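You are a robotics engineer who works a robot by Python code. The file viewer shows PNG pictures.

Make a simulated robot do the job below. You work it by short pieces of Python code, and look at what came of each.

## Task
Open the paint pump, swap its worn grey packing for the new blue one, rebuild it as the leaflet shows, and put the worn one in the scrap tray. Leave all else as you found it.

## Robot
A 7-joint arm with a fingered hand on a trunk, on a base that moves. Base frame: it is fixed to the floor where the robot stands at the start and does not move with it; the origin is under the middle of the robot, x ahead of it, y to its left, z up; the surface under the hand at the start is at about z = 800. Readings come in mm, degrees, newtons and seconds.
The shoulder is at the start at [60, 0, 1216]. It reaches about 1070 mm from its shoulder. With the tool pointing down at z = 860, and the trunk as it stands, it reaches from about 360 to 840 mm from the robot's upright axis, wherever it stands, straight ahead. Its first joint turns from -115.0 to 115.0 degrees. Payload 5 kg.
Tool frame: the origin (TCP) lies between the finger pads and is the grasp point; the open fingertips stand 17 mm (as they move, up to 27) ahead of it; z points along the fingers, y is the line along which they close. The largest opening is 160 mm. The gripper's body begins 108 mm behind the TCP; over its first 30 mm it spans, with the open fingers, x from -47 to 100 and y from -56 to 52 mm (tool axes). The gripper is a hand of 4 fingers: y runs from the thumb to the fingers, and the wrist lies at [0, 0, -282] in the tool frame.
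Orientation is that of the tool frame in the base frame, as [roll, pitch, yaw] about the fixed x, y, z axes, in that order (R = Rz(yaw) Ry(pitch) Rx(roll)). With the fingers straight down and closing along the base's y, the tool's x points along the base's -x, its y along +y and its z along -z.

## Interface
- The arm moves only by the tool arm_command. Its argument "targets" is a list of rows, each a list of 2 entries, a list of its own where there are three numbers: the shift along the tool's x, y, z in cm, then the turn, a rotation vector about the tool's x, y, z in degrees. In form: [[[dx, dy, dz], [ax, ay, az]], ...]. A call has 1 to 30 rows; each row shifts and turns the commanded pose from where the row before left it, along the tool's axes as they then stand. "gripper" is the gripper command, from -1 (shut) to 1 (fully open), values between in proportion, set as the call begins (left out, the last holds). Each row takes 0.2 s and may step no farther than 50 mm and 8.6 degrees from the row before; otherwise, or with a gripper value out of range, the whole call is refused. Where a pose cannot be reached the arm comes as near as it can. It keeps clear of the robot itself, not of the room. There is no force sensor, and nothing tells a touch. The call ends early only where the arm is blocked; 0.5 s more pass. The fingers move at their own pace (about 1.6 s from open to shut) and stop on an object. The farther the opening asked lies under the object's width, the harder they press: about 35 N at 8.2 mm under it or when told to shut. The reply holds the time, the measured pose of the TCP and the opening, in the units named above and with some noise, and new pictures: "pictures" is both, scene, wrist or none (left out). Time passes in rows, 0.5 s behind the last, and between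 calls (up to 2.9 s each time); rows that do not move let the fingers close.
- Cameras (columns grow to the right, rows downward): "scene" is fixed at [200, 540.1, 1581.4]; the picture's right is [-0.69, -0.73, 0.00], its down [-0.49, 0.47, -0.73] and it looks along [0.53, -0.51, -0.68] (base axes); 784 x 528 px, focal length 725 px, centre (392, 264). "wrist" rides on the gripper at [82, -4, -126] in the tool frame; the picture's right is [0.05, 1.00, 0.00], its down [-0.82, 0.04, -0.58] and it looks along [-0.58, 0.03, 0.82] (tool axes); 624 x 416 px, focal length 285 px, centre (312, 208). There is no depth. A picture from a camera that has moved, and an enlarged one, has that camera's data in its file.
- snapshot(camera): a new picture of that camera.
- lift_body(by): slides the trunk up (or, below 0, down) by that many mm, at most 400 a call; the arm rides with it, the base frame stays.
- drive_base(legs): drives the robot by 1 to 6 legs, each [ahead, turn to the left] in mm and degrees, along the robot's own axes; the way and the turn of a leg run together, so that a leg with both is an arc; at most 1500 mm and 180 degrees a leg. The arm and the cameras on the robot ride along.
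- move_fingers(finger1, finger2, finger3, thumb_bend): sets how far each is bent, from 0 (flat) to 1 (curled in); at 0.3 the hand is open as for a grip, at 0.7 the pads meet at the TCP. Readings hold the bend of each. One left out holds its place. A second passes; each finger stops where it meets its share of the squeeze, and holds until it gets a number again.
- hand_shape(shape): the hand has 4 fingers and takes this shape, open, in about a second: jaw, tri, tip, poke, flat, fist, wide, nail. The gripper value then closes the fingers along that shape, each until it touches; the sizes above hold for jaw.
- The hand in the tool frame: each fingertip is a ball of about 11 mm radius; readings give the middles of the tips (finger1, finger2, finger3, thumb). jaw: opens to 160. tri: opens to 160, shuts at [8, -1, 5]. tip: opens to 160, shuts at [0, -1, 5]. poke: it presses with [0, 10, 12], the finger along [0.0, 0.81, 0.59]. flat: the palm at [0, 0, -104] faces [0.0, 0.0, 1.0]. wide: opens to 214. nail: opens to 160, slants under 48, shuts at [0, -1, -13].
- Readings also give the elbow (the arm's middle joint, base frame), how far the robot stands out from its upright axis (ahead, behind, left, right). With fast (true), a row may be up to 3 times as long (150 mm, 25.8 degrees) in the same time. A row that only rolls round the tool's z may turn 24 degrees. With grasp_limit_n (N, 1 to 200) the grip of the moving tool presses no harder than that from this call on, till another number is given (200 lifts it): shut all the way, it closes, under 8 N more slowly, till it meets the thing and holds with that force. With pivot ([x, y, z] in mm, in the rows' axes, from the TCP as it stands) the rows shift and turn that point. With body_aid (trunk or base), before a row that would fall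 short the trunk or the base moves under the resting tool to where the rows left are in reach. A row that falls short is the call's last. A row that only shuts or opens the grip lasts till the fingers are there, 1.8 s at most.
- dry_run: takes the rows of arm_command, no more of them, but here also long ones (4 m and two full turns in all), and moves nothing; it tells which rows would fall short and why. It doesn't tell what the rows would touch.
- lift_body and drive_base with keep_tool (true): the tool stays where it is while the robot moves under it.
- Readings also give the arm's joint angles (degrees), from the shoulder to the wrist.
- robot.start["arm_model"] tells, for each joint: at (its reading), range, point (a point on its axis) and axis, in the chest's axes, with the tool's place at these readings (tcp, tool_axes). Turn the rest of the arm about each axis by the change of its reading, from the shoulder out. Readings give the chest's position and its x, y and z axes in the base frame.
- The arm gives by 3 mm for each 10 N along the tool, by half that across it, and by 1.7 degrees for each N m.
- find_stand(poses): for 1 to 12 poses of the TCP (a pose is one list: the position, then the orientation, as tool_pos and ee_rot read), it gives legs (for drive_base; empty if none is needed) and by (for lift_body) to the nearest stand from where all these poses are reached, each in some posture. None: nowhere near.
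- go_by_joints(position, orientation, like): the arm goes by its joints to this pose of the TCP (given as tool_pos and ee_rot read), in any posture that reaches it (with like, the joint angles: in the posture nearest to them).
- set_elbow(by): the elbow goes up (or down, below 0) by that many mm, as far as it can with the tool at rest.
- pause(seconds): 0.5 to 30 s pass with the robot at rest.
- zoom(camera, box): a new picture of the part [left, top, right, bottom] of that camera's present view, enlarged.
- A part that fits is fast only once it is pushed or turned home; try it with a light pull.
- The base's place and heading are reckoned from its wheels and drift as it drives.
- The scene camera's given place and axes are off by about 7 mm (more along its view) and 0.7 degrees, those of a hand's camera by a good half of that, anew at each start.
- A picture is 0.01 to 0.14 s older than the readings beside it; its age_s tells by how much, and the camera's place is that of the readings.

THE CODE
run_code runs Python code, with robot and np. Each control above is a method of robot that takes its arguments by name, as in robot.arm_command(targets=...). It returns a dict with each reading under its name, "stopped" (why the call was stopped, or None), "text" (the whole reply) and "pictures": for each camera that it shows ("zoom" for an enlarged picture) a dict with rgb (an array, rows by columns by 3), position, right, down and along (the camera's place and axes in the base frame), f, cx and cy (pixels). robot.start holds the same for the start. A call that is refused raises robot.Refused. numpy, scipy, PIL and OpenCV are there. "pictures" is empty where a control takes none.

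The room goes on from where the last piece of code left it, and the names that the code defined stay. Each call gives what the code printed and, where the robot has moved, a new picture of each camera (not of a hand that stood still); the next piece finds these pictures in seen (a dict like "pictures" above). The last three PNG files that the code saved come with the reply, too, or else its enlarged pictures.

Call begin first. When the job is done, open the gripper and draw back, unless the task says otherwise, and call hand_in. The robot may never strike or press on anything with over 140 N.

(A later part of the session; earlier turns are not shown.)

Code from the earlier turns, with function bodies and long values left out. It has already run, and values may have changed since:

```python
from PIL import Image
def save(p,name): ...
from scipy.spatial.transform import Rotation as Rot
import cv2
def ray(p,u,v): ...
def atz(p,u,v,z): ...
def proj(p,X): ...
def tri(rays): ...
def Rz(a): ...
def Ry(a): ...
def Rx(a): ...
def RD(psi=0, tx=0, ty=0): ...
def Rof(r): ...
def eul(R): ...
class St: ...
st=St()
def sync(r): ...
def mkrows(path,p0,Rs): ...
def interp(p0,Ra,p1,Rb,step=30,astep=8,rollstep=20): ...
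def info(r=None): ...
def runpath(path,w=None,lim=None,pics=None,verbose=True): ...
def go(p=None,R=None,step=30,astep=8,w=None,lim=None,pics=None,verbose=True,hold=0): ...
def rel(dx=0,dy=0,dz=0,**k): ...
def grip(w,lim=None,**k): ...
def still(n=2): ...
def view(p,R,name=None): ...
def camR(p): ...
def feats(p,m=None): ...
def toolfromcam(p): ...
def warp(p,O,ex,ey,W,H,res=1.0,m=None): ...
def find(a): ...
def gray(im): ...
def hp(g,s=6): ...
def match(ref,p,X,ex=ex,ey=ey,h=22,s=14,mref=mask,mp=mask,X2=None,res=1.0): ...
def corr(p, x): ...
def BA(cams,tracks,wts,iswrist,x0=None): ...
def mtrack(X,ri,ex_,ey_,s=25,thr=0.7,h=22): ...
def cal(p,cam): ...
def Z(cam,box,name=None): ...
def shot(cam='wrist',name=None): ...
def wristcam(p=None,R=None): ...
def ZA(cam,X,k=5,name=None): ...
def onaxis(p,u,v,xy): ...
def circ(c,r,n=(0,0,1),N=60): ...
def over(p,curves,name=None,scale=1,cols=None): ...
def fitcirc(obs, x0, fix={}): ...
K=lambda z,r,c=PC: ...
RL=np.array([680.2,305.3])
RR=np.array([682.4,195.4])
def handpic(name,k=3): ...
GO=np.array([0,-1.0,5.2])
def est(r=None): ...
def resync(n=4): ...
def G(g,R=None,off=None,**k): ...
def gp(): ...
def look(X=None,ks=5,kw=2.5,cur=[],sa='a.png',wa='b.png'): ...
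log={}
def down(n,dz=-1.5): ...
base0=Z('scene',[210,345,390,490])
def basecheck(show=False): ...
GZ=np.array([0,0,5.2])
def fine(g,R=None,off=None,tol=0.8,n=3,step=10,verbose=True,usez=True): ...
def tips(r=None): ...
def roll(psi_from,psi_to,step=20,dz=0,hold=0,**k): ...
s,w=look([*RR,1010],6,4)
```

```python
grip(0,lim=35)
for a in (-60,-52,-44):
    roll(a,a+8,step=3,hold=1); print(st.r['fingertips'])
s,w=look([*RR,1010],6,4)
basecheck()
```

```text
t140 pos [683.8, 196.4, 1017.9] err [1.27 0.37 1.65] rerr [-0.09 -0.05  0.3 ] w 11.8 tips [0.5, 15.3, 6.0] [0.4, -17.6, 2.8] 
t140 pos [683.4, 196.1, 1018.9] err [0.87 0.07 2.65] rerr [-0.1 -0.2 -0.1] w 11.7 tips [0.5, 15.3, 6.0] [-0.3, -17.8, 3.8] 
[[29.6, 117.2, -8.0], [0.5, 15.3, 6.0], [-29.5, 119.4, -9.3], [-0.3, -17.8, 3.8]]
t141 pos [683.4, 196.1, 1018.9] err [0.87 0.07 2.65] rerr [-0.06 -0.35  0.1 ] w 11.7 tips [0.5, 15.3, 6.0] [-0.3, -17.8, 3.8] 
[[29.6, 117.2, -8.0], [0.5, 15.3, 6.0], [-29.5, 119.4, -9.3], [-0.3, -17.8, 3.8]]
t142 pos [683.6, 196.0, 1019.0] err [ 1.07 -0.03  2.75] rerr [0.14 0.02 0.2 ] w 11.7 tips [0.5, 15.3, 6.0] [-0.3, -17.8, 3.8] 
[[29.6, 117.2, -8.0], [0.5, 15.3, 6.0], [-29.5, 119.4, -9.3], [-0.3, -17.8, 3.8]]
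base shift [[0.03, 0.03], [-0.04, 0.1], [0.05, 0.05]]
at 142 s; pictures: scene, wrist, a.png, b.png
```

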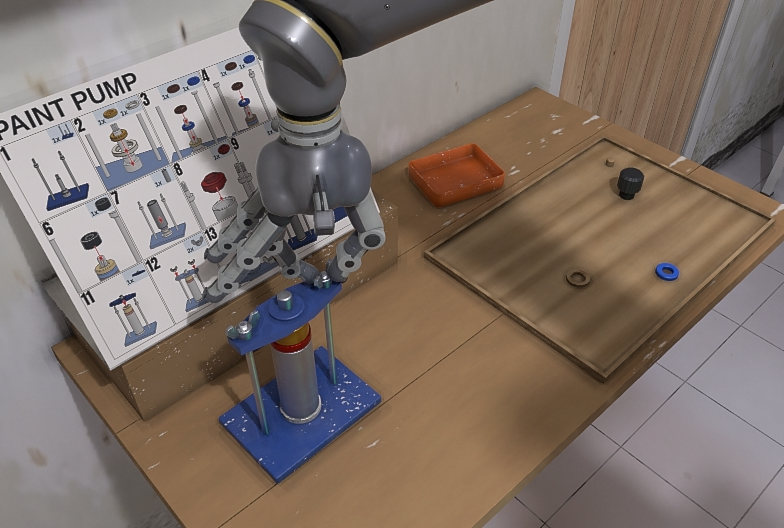

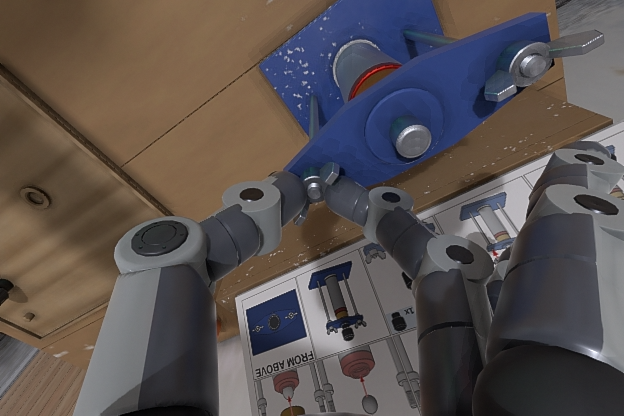

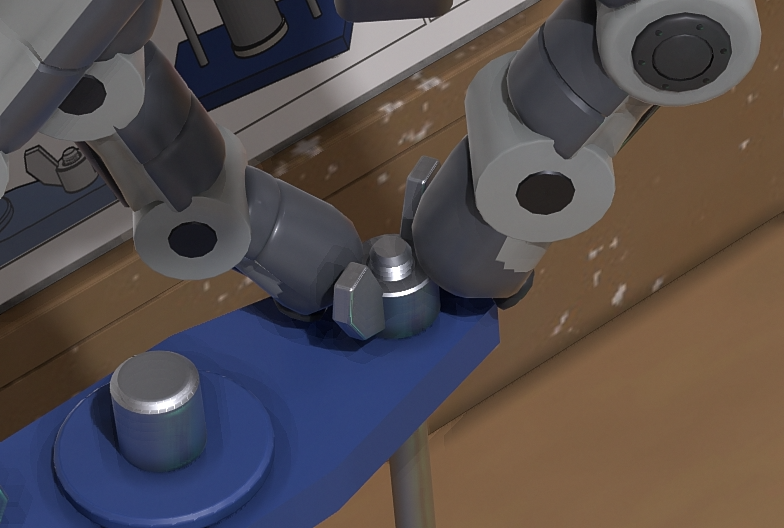

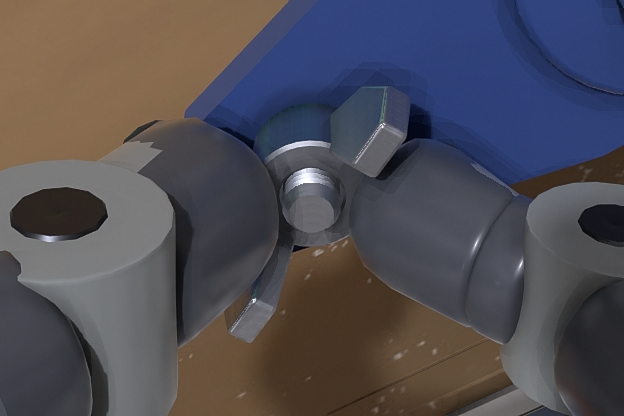

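```python
def stroke(c,zg,a0,a1,dz=0,lim=15,wopen=30,cur=None,release=True,step=20,up=27,off=np.zeros(3)):
    # hand is up and open at psi=cur; roll to a0, descend, close, roll to a1, open, rise
    if cur is not None and abs(cur-a0)>0.1: roll(cur,a0,step=24,verbose=False)
    G(np.array([*c,zg])+off,RD(a0),off=GZ,step=10,verbose=False,hold=1)
    r=grip(0,lim=lim,verbose=False); w0=r['width']; e0=np.array(r['tool_pos'])-st.p
    r=roll(a0,a1,step=step,dz=dz,verbose=False); w1=r['width']; e1=np.array(r['tool_pos'])-st.p
    print('stroke w',w0,w1,'err',e0,e1)
    pic=ZA('wrist',gp(),4)
    if release:
        grip(wopen,verbose=False); rel(dz=up,step=14,verbose=False)
    return pic
grip(30,verbose=False); rel(dz=27,step=10)
oR=np.array([-0.5,0,-1.2])
def nutpic(c,z=1012): return ZA('scene',[*c,z],6)
def crop(p,w=260,h=264,k=1.5):
    im=np.asarray(p['rgb']).astype(np.uint8); H,W=im.shape[:2]
    return cv2.resize(im[H//2-h//2:H//2+h//2,W//2-w//2:W//2+w//2],None,fx=k,fy=k,interpolation=cv2.INTER_CUBIC)
def sheet(ims,name,n=3):
    ims=list(ims)
    while len(ims)%n: ims.append(np.zeros_like(ims[0]))
    Image.fromarray(np.vstack([np.hstack(ims[i:i+n]) for i in range(0,len(ims),n)])).save(name)
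NP=[nutpic(RR)];WP=[]
WP.append(stroke(RR,1011.5,-242,-62,dz=0.5,cur=-36,off=oR)); NP.append(nutpic(RR))
WP.append(stroke(RR,1012,-242,-62,dz=0.5,cur=-62,off=oR)); NP.append(nutpic(RR))
sheet([crop(p) for p in NP],'a.png'); sheet([crop(p,400,400,1) for p in WP],'b.png',2)
basecheck()
```

```text
t145 pos [682.3, 196.6, 1043.5] err [-0.23  0.57  0.25] rerr [ 0.16 -0.12 -0.  ] w 30.8 tips [-0.1, 24.7, 7.1] [0.1, -28.3, 3.5] 
stroke w 12.8 11.1 err [-0.3  2.2  1.9] [0.8 0.5 3.1]
stroke w 13.2 10.9 err [-0.6  0.7  2.5] [1.7 1.3 4.2]
base shift [[0.02, 0.03], [-0.04, 0.11], [0.04, 0.05]]
at 164 s; pictures: scene, wrist, a.png, b.png
```

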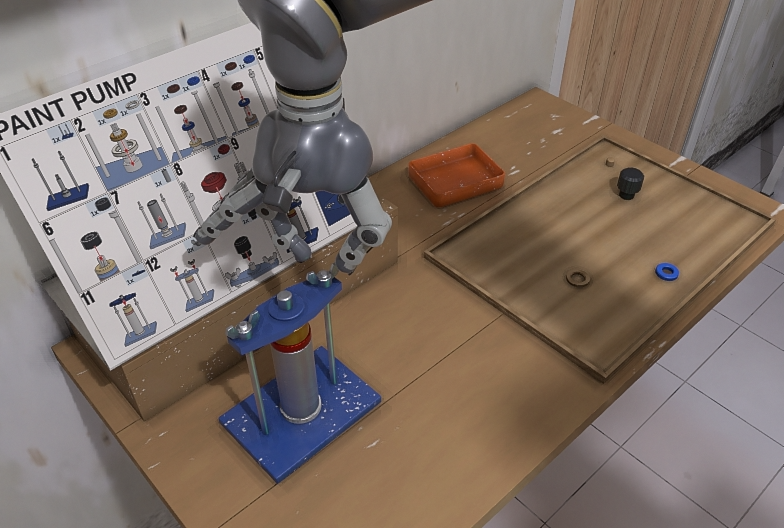

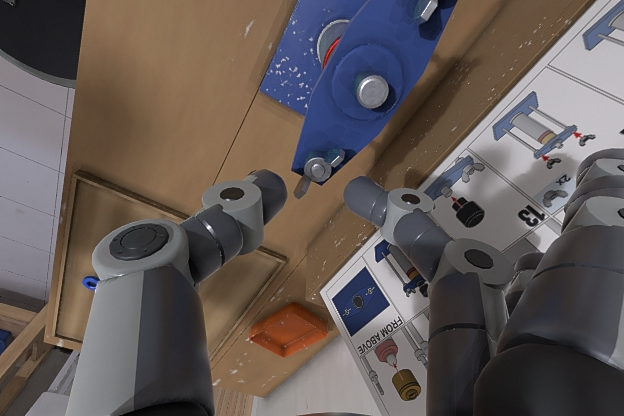

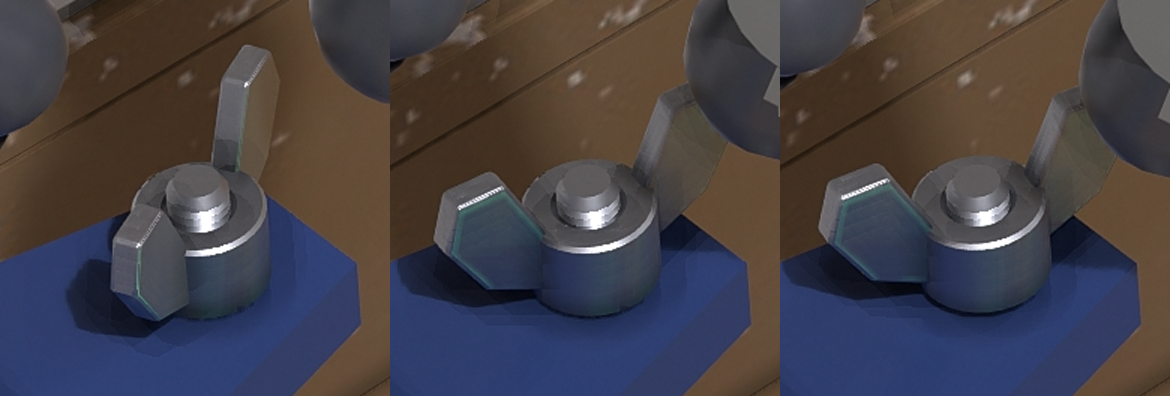

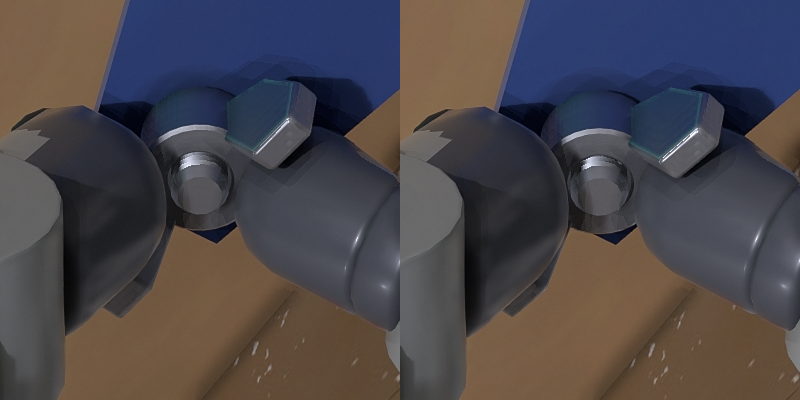

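```python
h=1.2; NP=[];WP=[]
for i in range(7):
    zg=max(1011.5,1010.3+h-3)
    WP.append(stroke(RR,zg,-255,-62,dz=0.6,cur=-62,off=oR)); h+=0.625; NP.append(nutpic(RR))
sheet([crop(p,k=1.2) for p in NP],'a.png',4); sheet([crop(p,300,300,1) for p in WP],'b.png',4)
basecheck(); print(h)
```

```text
stroke w 10.9 2.3 err [0.5 1.4 2.7] [ 0.4  2.  11.3]
stroke w 11.5 10.5 err [1.3 0.4 2.1] [1.6 0.5 3.5]
stroke w 13.4 13.2 err [-0.5 -0.4  3.8] [ 2.5 -0.1  5.3]
stroke w 10.3 10.3 err [-0.1  1.6  3.7] [0.8 1.4 3.4]
stroke w 12.3 10.7 err [0.8 0.6 3.6] [1.4 1.  3.4]
stroke w 13.2 10.4 err [-0.3   0.7   4.58] [1.3  1.2  5.77]
stroke w 11.9 11.5 err [ 1.   -1.5   5.15] [0.9  0.8  4.95]
base shift [[0.01, 0.03], [-0.05, 0.1], [0.04, 0.05]]
5.575
at 231 s; pictures: scene, wrist, a.png, b.png
```

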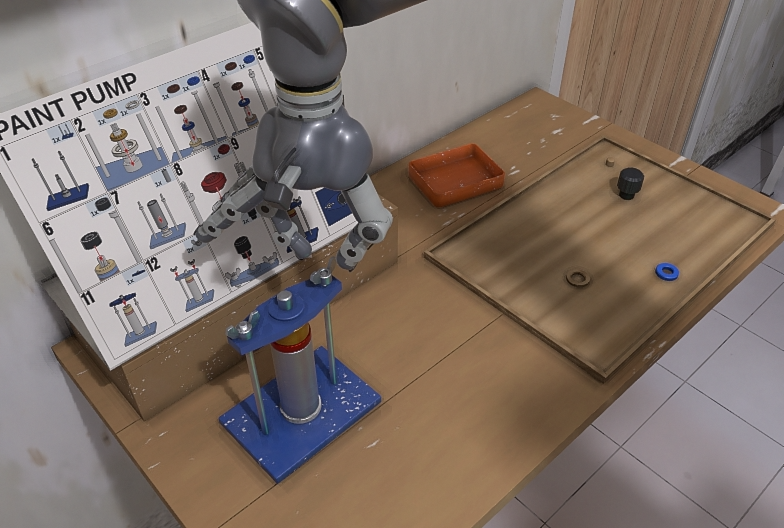

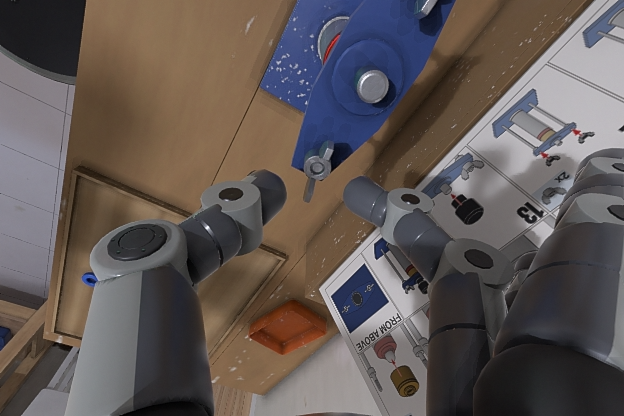

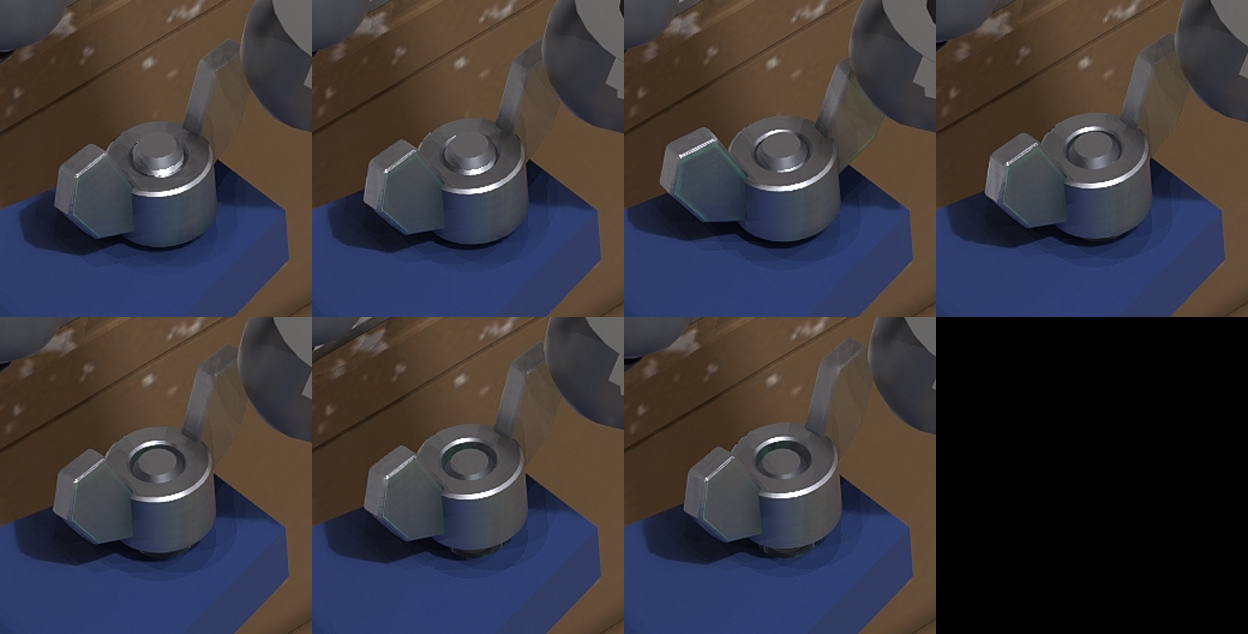

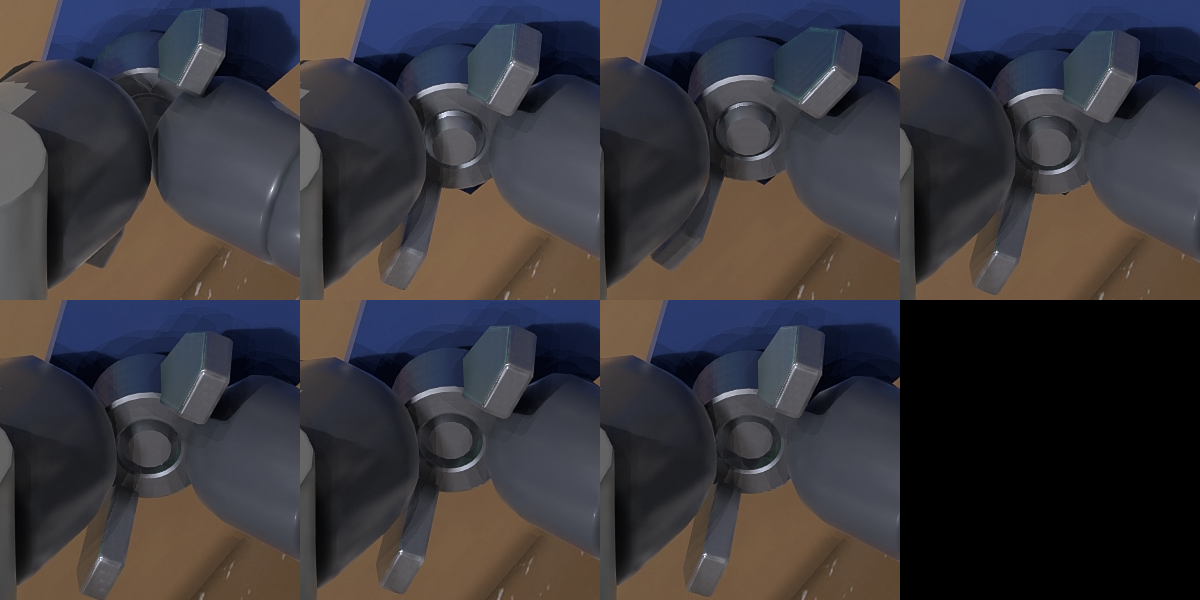

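```python
rel(dz=40,step=20,verbose=False)
go([540,150,1090],RD(-62),step=30,verbose=False)
G([540,150,850],RD(-62),step=35,hold=2)
def toolcam(p):
    # the same picture with the camera pose given in the tool frame
    c=wristcam(np.zeros(3),np.eye(3)); q=dict(p)
    for k in ('position','right','down','along'): q[k]=c[k]
    return q
w=ZA('wrist',gp(),3); wt=toolcam(w)
def sph(p,c,r):
    d=np.array(c)-p['position']; L=np.linalg.norm(d); return circ(np.array(c)-d/L*r*r/L,r*np.sqrt(1-(r/L)**2),d)
over(wt,[sph(wt,st.r['fingertips'][1],11),sph(wt,st.r['fingertips'][3],12)],'c.png',1.5)
G([540,150,821],step=8,hold=1)
down(9,-1.5)
s,w=look(ks=6,kw=3)
```

```text
t236 pos [540.3, 150.7, 859.4] err [-0.58  0.23  4.2 ] rerr [-0.14  0.04  0.3 ] w 30.7 tips [-0.1, 25.4, 5.8] [0.0, -28.1, 4.0] 
t237 pos [539.7, 148.6, 830.9] err [-1.18 -1.87  4.7 ] rerr [-0.14  0.04  0.2 ] w 30.7 tips [-0.1, 25.4, 5.8] [0.0, -28.1, 4.0] 
819.5 [ 0.16 -2.04  4.03] 30.7 [-0.1, 25.4, 5.8] [0.0, -28.1, 4.0] [0.0, 48.8, 20.6, 109.4, -42.8, 32.5, 8.6]
818.0 [-0.31 -1.67  5.06] 30.7 [-0.1, 25.4, 5.8] [0.0, -28.1, 4.0] [-0.2, 48.9, 20.5, 109.3, -42.8, 32.5, 8.7]
816.5 [ 1.37 -1.19  4.7 ] 30.7 [-0.1, 25.4, 5.8] [0.0, -28.1, 4.0] [-0.2, 49.0, 20.5, 109.3, -42.8, 32.4, 8.8]
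815.0 [ 1.69 -1.52  5.24] 30.7 [-0.1, 25.4, 5.8] [0.0, -28.1, 4.0] [-0.3, 49.2, 20.4, 109.2, -42.8, 32.3, 8.9]
813.5 [ 0.7  -0.66  5.01] 30.7 [-0.1, 25.4, 5.8] [0.0, -28.1, 4.0] [-0.4, 49.5, 20.2, 109.1, -42.9, 32.1, 9.0]
812.0 [1.05 0.12 4.53] 30.7 [-0.1, 25.4, 5.8] [0.0, -28.1, 4.0] [-0.6, 49.7, 20.1, 109.0, -42.9, 31.9, 9.2]
810.5 [1.42 0.61 4.78] 30.7 [-0.1, 25.4, 5.8] [0.0, -28.1, 4.0] [-0.7, 49.8, 20.0, 109.0, -43.0, 31.7, 9.4]
809.0 [0.16 0.23 4.89] 30.7 [-0.1, 25.4, 5.8] [0.0, -28.1, 4.0] [-0.8, 50.1, 19.9, 108.8, -43.0, 31.6, 9.5]
807.5 [0.28 0.31 6.01] 31.4 [0.0, 24.8, 5.7] [0.0, -28.1, 4.0] [-0.9, 50.2, 19.8, 108.8, -43.0, 31.5, 9.5]
at 242 s; pictures: scene, wrist, c.png, a.png, b.png
```

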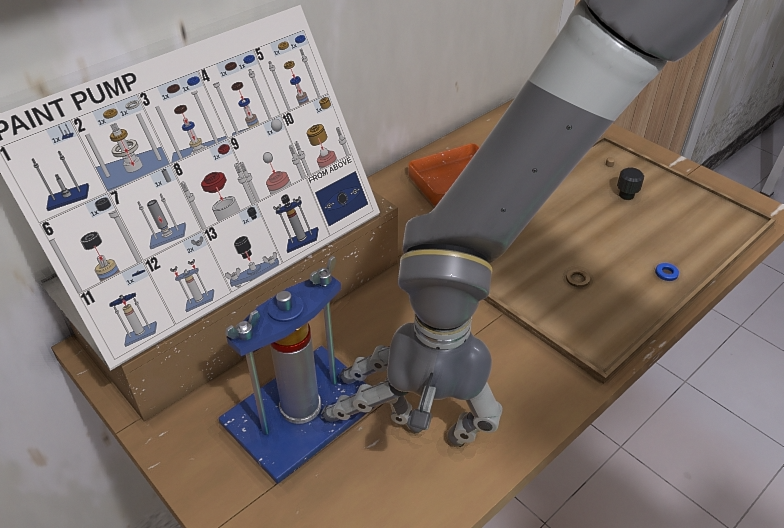

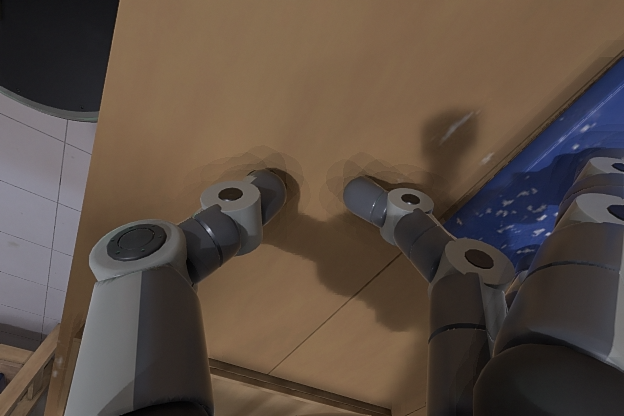

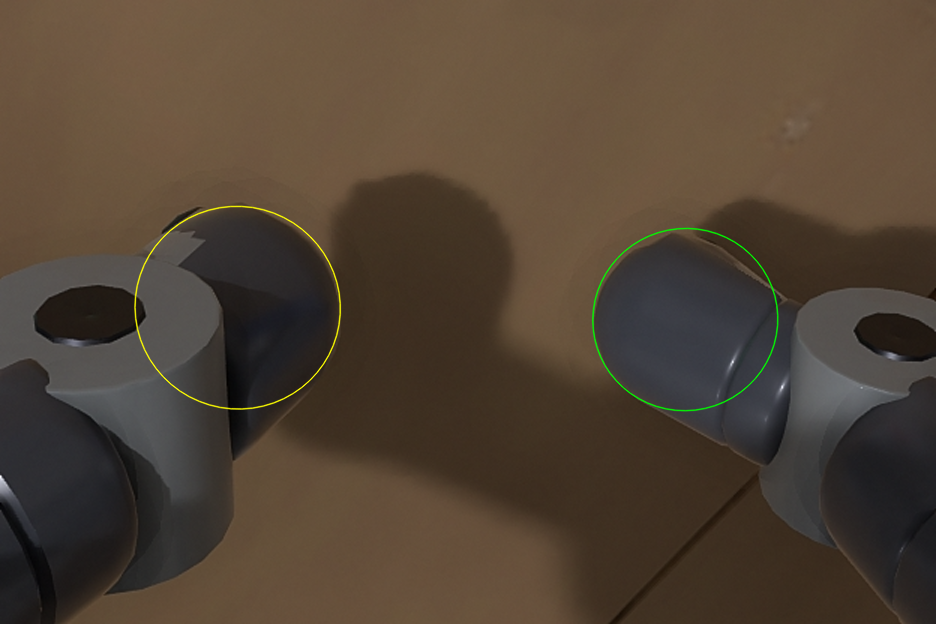

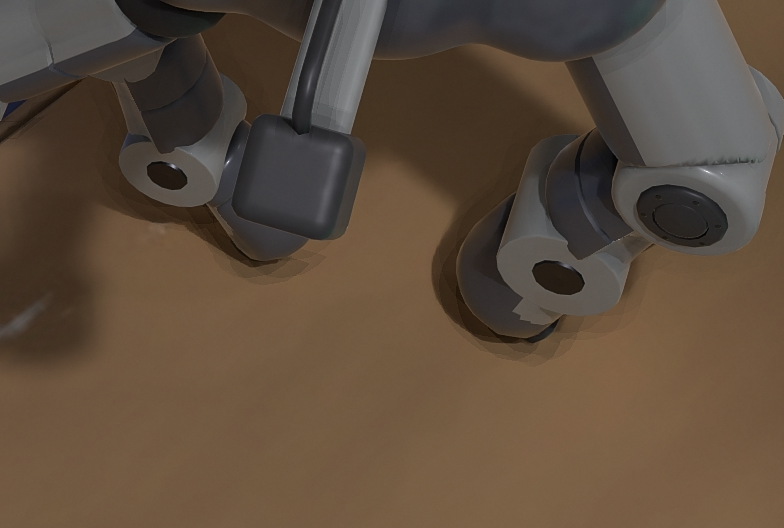

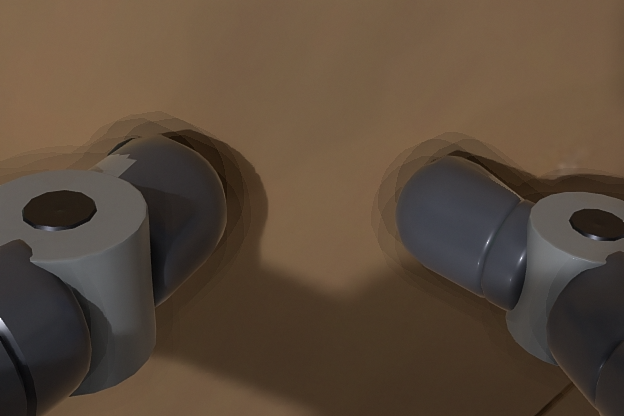

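```python
def anchor(k=0.6,verbose=False):
    q,Q=est(); e=q-st.p; w=Rot.from_matrix(Q@st.R.T).as_rotvec()
    st.p=st.p+k*e; st.R=Rot.from_rotvec(0.5*k*w).as_matrix()@st.R
    if verbose: print('anchor',e,np.degrees(w))
    return e
rel(dz=25,step=8,verbose=False); anchor(0.9,True)
G([520,130,900],step=25,verbose=False)
G([540,150,1075],step=35,verbose=False); anchor(0.5,True); basecheck()
G([*RR,1045],RD(-62),off=GZ,step=30,hold=1); anchor(0.5,True)
def stroke(c,zg,a0,a1,dz=0,lim=15,wopen=30,cur=None,release=True,step=20,up=27,off=np.zeros(3)):
    if cur is not None and abs(cur-a0)>0.1:
        go(R=RD(cur),verbose=False) if np.linalg.norm(Rot.from_matrix(st.R.T@RD(cur)).as_rotvec())>1e-5 else None
        roll(cur,a0,step=24,verbose=False)
    G(np.array([*c,zg+4])+off,RD(a0),off=GZ,step=12,verbose=False,hold=1)
    ea=anchor(0.7)
    G(np.array([*c,zg])+off,RD(a0),off=GZ,step=4,verbose=False,hold=1)
    r=grip(0,lim=lim,verbose=False); w0=r['width']; e0=np.array(r['tool_pos'])-st.p
    r=roll(a0,a1,step=step,dz=dz,verbose=False); w1=r['width']; e1=np.array(r['tool_pos'])-st.p
    print('stroke zg %.1f'%zg,'anch',ea,'w',w0,w1,'err',e0,e1)
    pic=ZA('wrist',gp(),4)
    if release:
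        grip(wopen,verbose=False); rel(dz=up,step=14,verbose=False)
    return pic
NP=[];WP=[]
for i in range(4):
    zg=max(1011.5,1010.3+h-3.5)
    WP.append(stroke(RR,zg,-255,-62,dz=0.6,cur=-62)); h+=0.625; NP.append(nutpic(RR))
sheet([crop(p,k=1.2) for p in NP],'a.png',4); sheet([crop(p,300,300,1) for p in WP],'b.png',4)
basecheck(); print(h)
```

```text
anchor [ 1.08 -0.97  4.86] [-0.04 -0.03  0.23]
anchor [-1.36 -1.64 -0.89] [-0.08 -0.06  0.19]
base shift [[-0.01, 0.03], [-0.1, 0.09], [-0.01, 0.06]]
t248 pos [680.9, 196.0, 1050.5] err [-1.5  0.6  0.3] rerr [0.09 0.05 0.2 ] w 31.4 tips [0.0, 24.8, 5.7] [0.0, -28.1, 4.0] 
anchor [-1.62  0.68  0.36] [0.13 0.07 0.22]
stroke zg 1012.4 anch [1.49 1.64 2.01] w 15.1 14.8 err [ 0.2   0.2  -0.18] [ 1.2   1.5  -0.78]
stroke zg 1013.0 anch [-1.26  0.55  1.21] w 13.4 13.6 err [ 1.1  0.9 -0.3] [0.4 0.8 0.2]
stroke zg 1013.6 anch [ 1.35  0.64 -1.3 ] w 14.6 13.3 err [ 0.5  -0.2   0.07] [-0.5   1.8   1.37]
stroke zg 1014.2 anch [-0.43 -0.8  -0.28] w 12.4 11.7 err [1.2  0.6  0.25] [-0.5   0.1   1.15]
base shift [[-0.02, 0.02], [-0.1, 0.09], [-0.01, 0.05]]
8.075
at 289 s; pictures: scene, wrist, a.png, b.png
```

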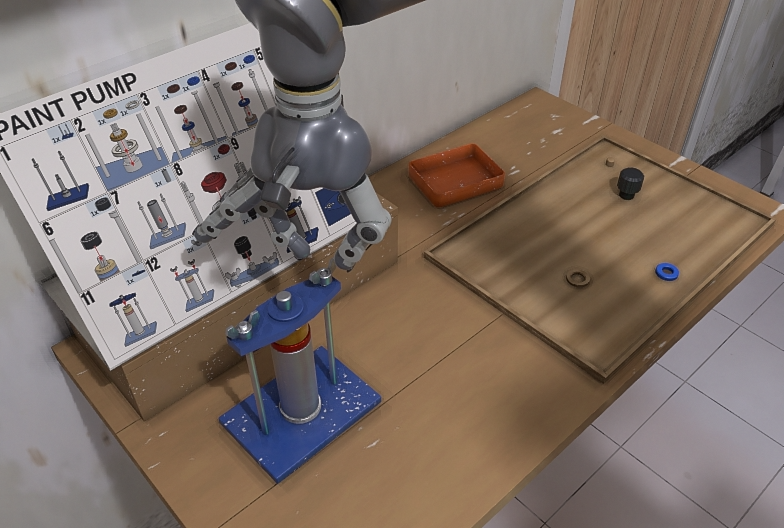

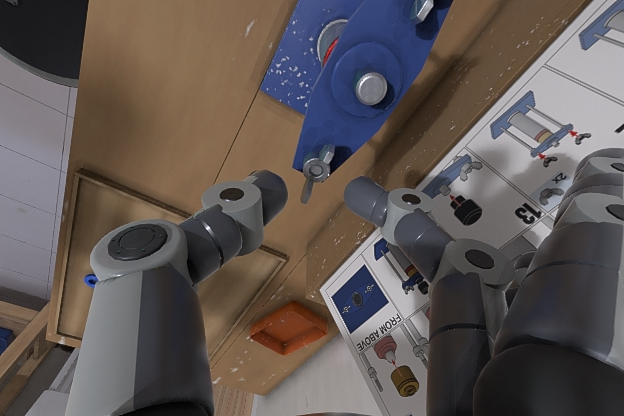

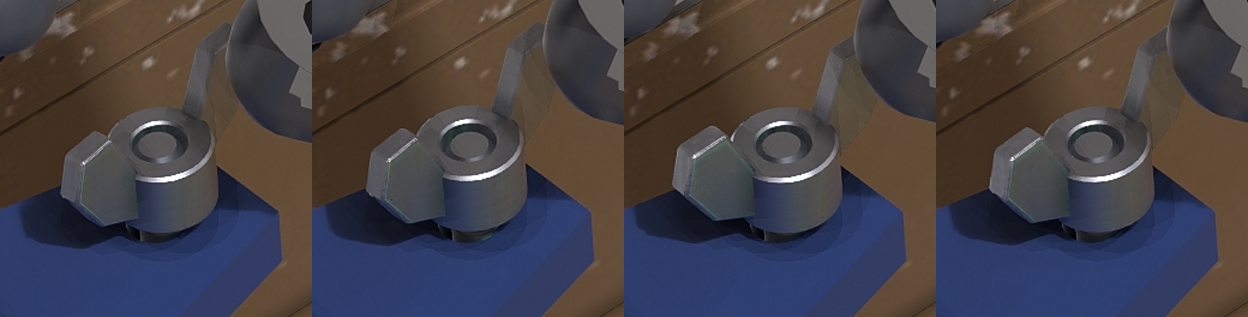

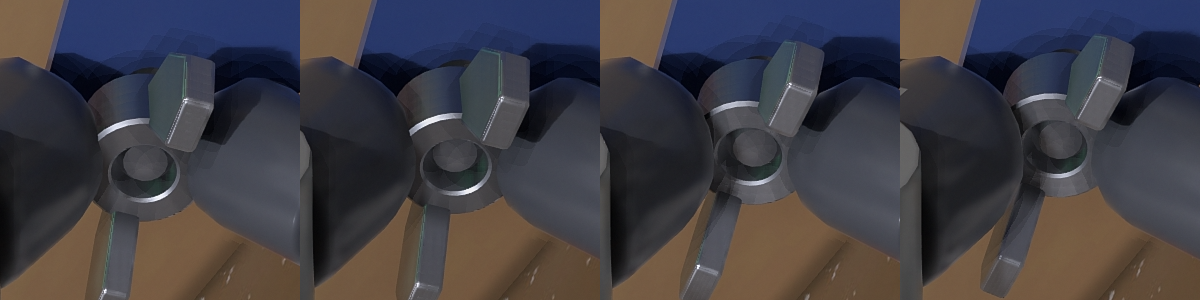

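```python
log['nutR_free']=NP[-1]
print(onaxis(NP[-1],392,251,RR))
go(R=RD(-75),verbose=False)
G([*RR,1017],RD(-75),off=GZ,step=12,hold=1); anchor(0.7,True)
G([*RR,1012.5],RD(-75),off=GZ,step=4,hold=1)
grip(0,lim=10); 
a=nutpic(RR); wa=ZA('wrist',gp(),4)
rel(dz=4,step=1.5,hold=1)
b=nutpic(RR); wb=ZA('wrist',gp(),4)
sheet([crop(a),crop(b)],'a.png',2); sheet([crop(wa,400,400,1),crop(wb,400,400,1)],'b.png',2)
```

```text
[ 682.51  195.55 1015.41]
t290 pos [682.0, 195.3, 1022.7] err [-0.4 -0.1  0.5] rerr [-0.07 -0.12  0.  ] w 31.0 tips [0.6, 26.8, 5.7] [0.5, -27.4, 3.3] 
anchor [-1.01 -0.59  0.39] [ 0.   -0.03  0.1 ]
t291 pos [681.7, 195.1, 1017.8] err [-0.7 -0.3  0.1] rerr [-0.07 -0.12  0.  ] w 31.0 tips [0.6, 26.8, 5.7] [0.5, -27.4, 3.3] 
t293 pos [682.1, 195.2, 1017.5] err [-0.3 -0.2 -0.2] rerr [-0.07 -0.12  0.  ] w 12.5 tips [-0.2, 16.4, 5.8] [0.1, -17.8, 3.7] 
t294 pos [682.5, 194.2, 1023.1] err [ 0.1 -1.2  1.4] rerr [-0.07 -0.12  0.  ] w 12.5 tips [-0.2, 16.4, 5.8] [0.1, -17.8, 3.7]
at 294 s; pictures: scene, wrist, a.png, b.png
```

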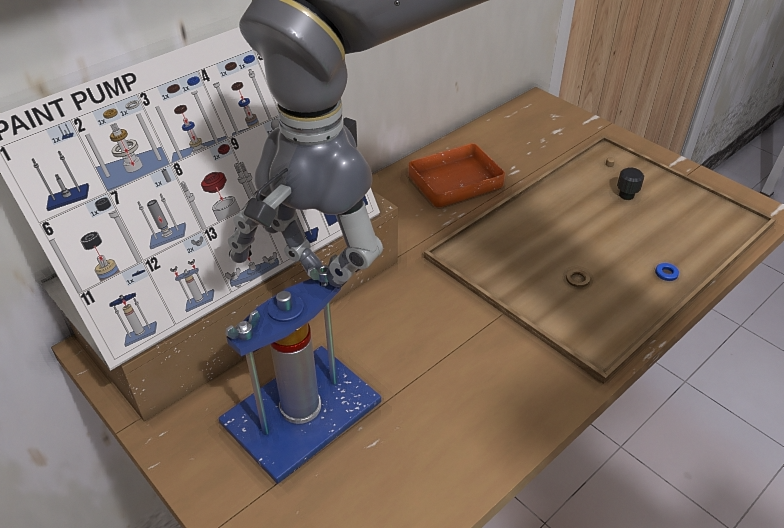

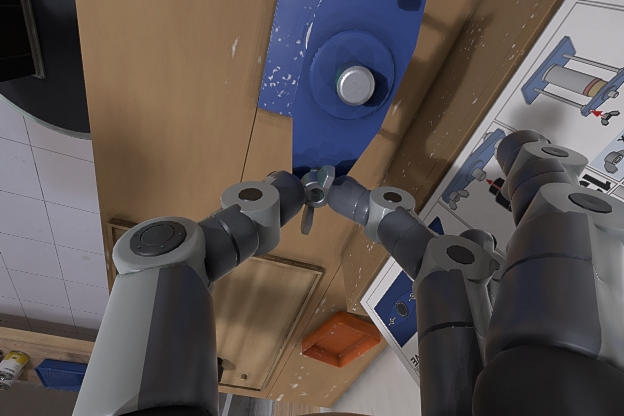

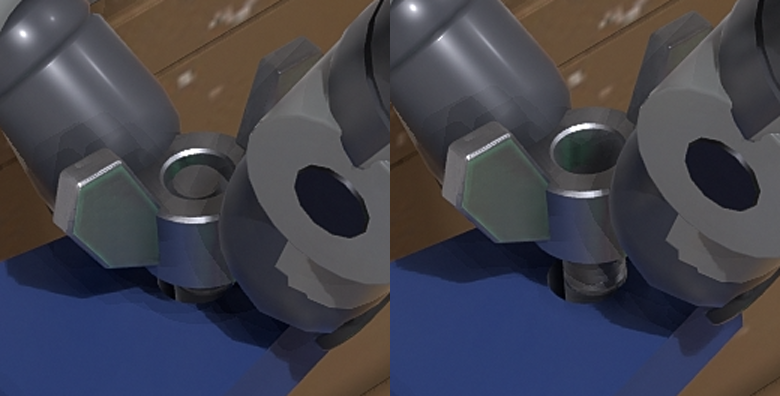

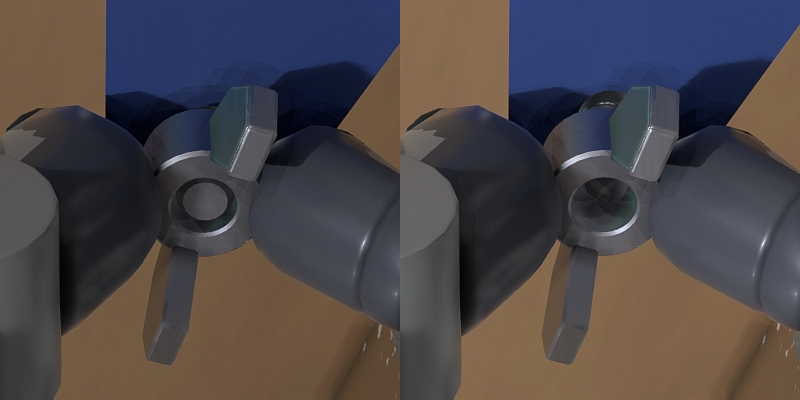

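```python
rel(dz=14,step=3,hold=1); log['nutR_clear']=nutpic(RR); log['nutR_w']=ZA('wrist',gp(),4)
rel(dz=50,step=20,verbose=False); log['rodR']=ZA('scene',[*RR,1008],6,'a.png')
G([600,50,1080],RD(-30),step=35,verbose=False)
G([575,-420,900],RD(0),step=35,verbose=False)
G([575,-420,835],step=20,hold=1,verbose=False); anchor(0.8,True)
G([575,-420,826],step=5,hold=1,verbose=False)
down(5,-1.5)
w=ZA('wrist',gp(),4,'b.png')
```

```text
t295 pos [681.9, 195.6, 1035.8] err [-0.5  0.2  0.1] rerr [-0.07 -0.12  0.  ] w 12.4 tips [-0.2, 16.4, 5.8] [0.1, -17.8, 3.7] 
anchor [-1.58 -3.15  0.38] [-0.11  0.37 -0.06]
824.5 [1.84 0.78 1.54] 12.4 [-0.2, 16.4, 5.8] [0.1, -17.8, 3.7] [58.0, 66.9, 32.7, 73.4, -56.2, 59.9, -122.1]
823.0 [0.99 0.78 0.59] 12.4 [-0.2, 16.4, 5.8] [0.1, -17.8, 3.7] [58.0, 67.2, 32.6, 73.3, -56.2, 59.7, -122.0]
821.5 [0.58 0.91 0.98] 12.4 [-0.2, 16.4, 5.8] [0.1, -17.8, 3.7] [57.9, 67.2, 32.6, 73.3, -56.2, 59.6, -121.9]
820.0 [1.56 2.21 1.44] 12.4 [-0.2, 16.4, 5.8] [0.1, -17.8, 3.7] [57.8, 67.4, 32.5, 73.2, -56.2, 59.6, -121.9]
818.5 [2.3  2.62 2.36] 12.5 [-0.2, 16.4, 5.8] [-0.1, -19.1, 3.1] [57.7, 67.5, 32.5, 73.0, -56.2, 59.5, -121.8]
at 306 s; pictures: scene, wrist, a.png, b.png
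```

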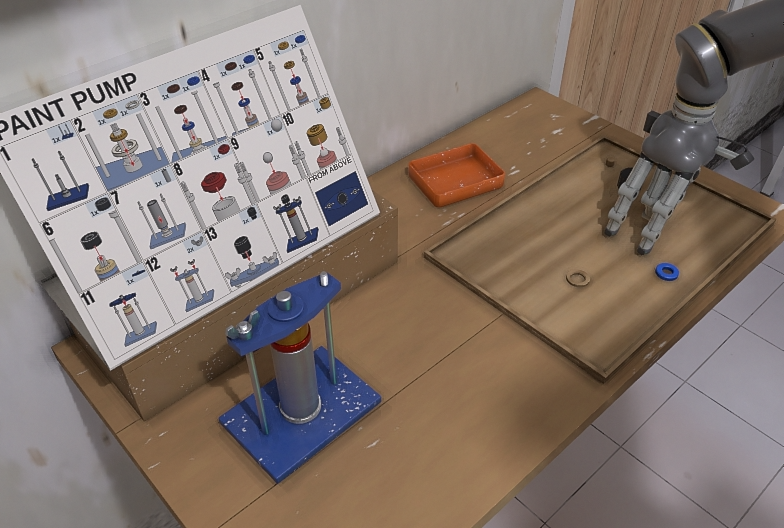

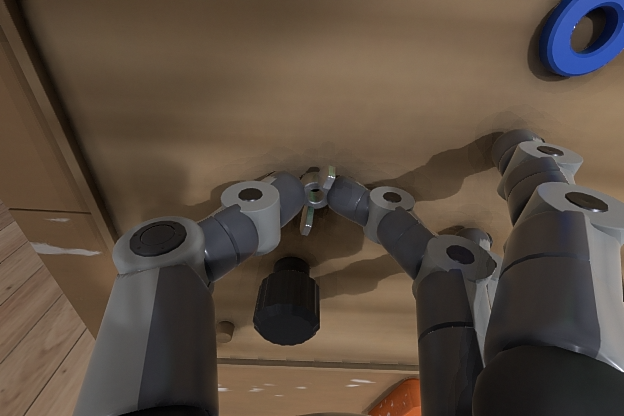

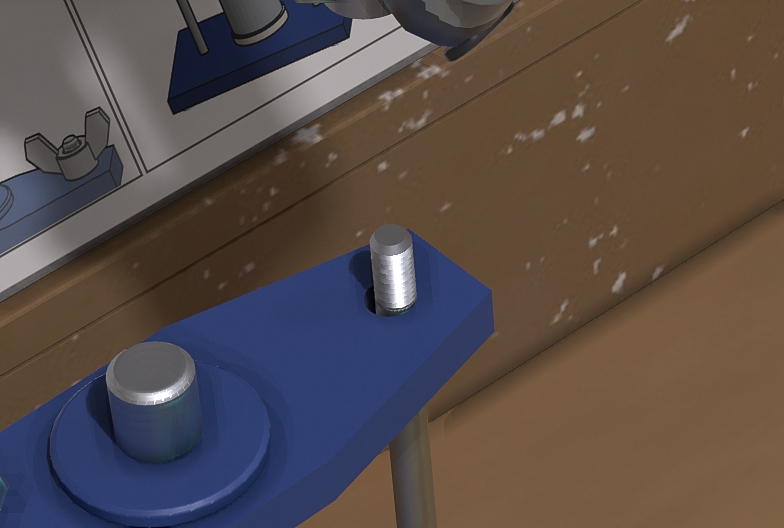

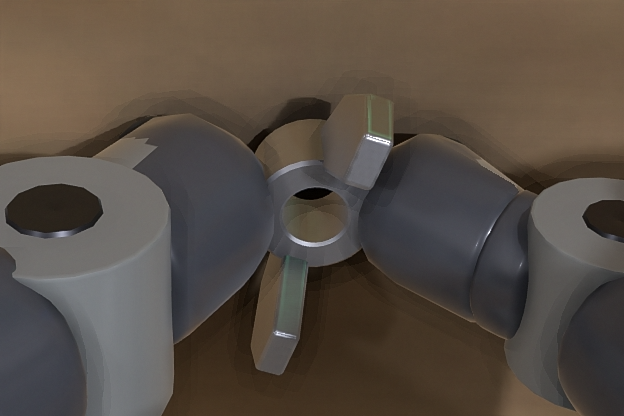

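```python
rel(dz=0.7,verbose=False)
grip(26,hold=2); w=ZA('wrist',gp(),4,'a.png'); log['nutR']=dict(mat=gp()+(est()[0]-st.p),w=w)
rel(dz=40,step=10,verbose=False); w=ZA('wrist',gp()-[0,0,40],4,'b.png')
rel(dz=100,step=35,verbose=False,w=30)
G([600,50,1080],RD(-40),step=40,verbose=False)
G([*RL,1080],RD(-89),off=GZ,step=35,hold=1); anchor(0.6,True)
G([*RL,1040],RD(-89),off=GZ,step=20,hold=1); anchor(0.6,True)
print(st.r['text'])
sL=ZA('scene',[*RL,1010],6,'c.png')
```

```text
t309 pos [578.2, -416.8, 826.5] err [3.19 2.2  2.1 ] rerr [-0.05  0.15 -0.08] w 25.2 tips [0.5, 23.9, 6.3] [0.1, -24.7, 3.5] 
t316 pos [680.4, 309.1, 1085.7] err [0.2 3.8 0.5] rerr [0.3  0.01 0.1 ] w 29.0 tips [0.8, 25.3, 6.4] [0.0, -26.6, 4.1] 
anchor [-1.29  3.73  0.4 ] [0.26 0.02 0.08]
t317 pos [681.7, 304.3, 1047.7] err [ 1.5 -1.   2.5] rerr [0.3  0.01 0.  ] w 29.0 tips [0.8, 25.3, 6.4] [0.0, -26.6, 4.1] 
anchor [ 0.92 -1.42  2.43] [0.23 0.03 0.04]
time: 317.4
tool_pos: [681.7, 304.3, 1047.7]
ee_rot: [180.0, -0.3, 91.0]
width: 29.0
shape: tip
bend: [0.02, 0.63, 0.02, 0.63]
fingertips: [[30.2, 124.1, -15.8], [0.8, 25.3, 6.4], [-30.2, 124.0, -15.0], [0.0, -26.6, 4.1]]
joint angles: [-10.8, 51.2, 28.9, 64.6, -47.2, 82.5, 13.8]
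elbow: [377.1, 77.5, 1431.3]
joints allow a turn about the tool's z of: [240.0, -190.0]
trunk travel left (down, up): [-825.0, 165.0]
robot x, y, heading: [0.8, 1.4, -0.0]
stands out: [821.0, 302.0, 412.0, 345.0]
chest position: [-0.5, -0.3, 1215.7]
chest axes: [[1.0, 0.0, 0.0001], [0.0, 1.0, 0.0], [-0.0001, 0.0, 1.0]]
at 317 s; pictures: scene, wrist, a.png, b.png, c.png
```

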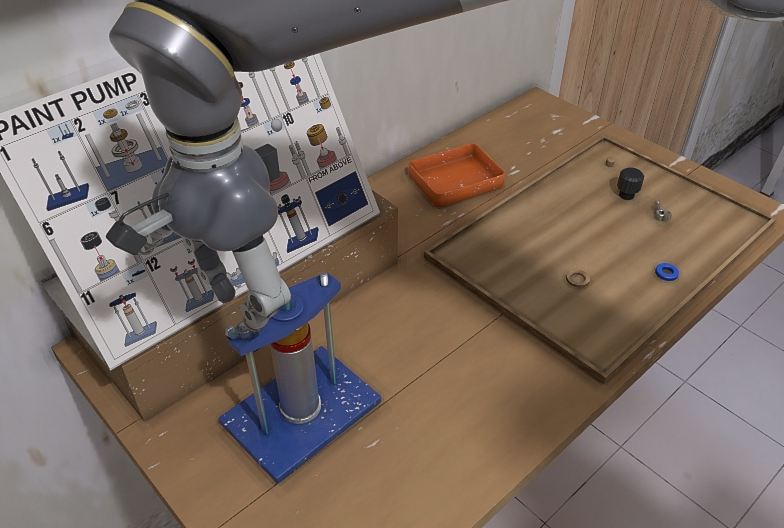

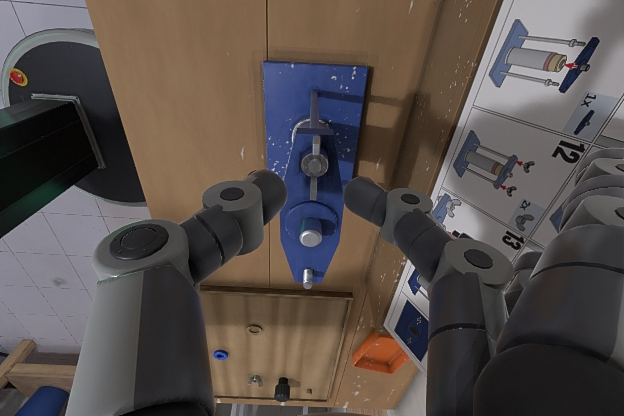

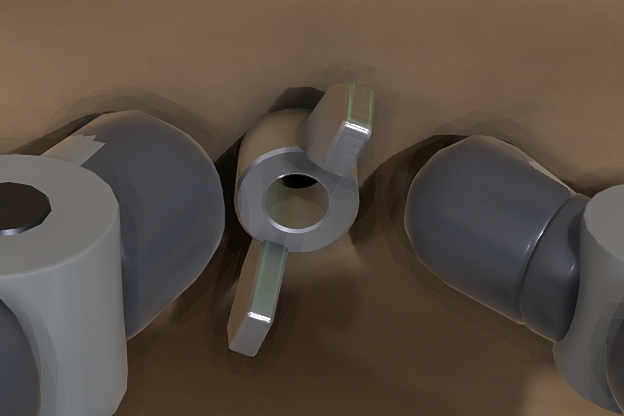

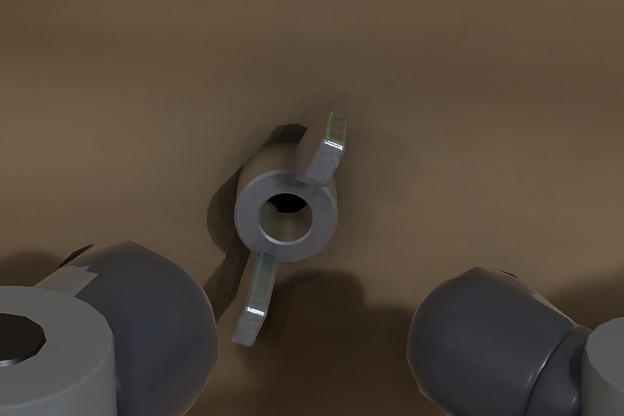

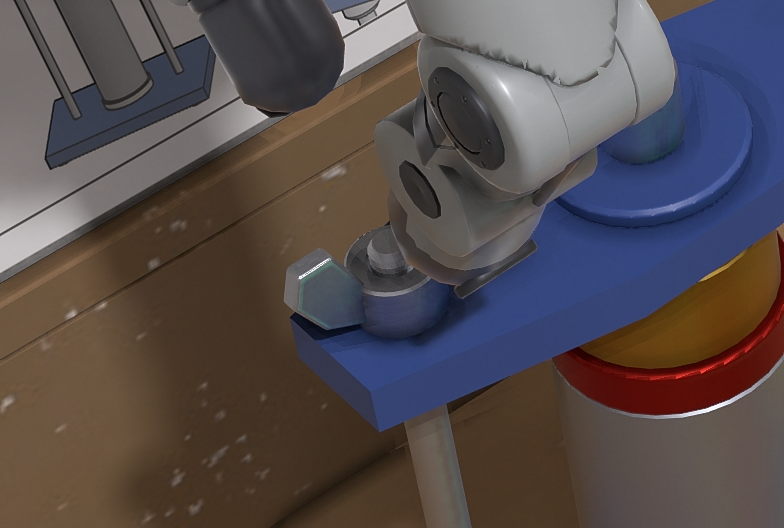

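```python
G([*RL,1016],RD(-89),off=GZ,step=10,hold=1,verbose=False); anchor(0.7,True)
G([*RL,1011.3],RD(-89),off=GZ,step=4,hold=1)
wa=ZA('wrist',gp(),4)
grip(0,lim=35)
roll(-89,-30,step=4,hold=1); wb=ZA('wrist',gp(),4); a=nutpic(RL)
sheet([crop(wa,400,400,1),crop(wb,400,400,1)],'b.png',2); save(a,'a.png'); basecheck()
```

```text
anchor [ 0.85  0.44 -0.07] [0.14 0.08 0.06]
t319 pos [681.4, 306.6, 1016.1] err [ 1.2  1.3 -0.4] rerr [0.2 0.1 0. ] w 29.0 tips [0.8, 25.3, 6.4] [0.0, -26.6, 4.1] 
t321 pos [682.6, 306.1, 1022.6] err [2.4 0.8 6.1] rerr [ 0.1 -0.2 -0. ] w 10.9 tips [-0.2, 11.0, 4.3] [0.9, -11.4, 0.9] 
t324 pos [681.5, 306.3, 1022.5] err [1.3 1.  6. ] rerr [-0.03 -0.45 -0.3 ] w 9.6 tips [-0.2, 11.0, 4.3] [0.4, -13.9, 2.0] 
base shift [[-0.02, 0.02], [-0.1, 0.08], [-0.01, 0.05]]
at 324 s; pictures: scene, wrist, b.png, a.png
```

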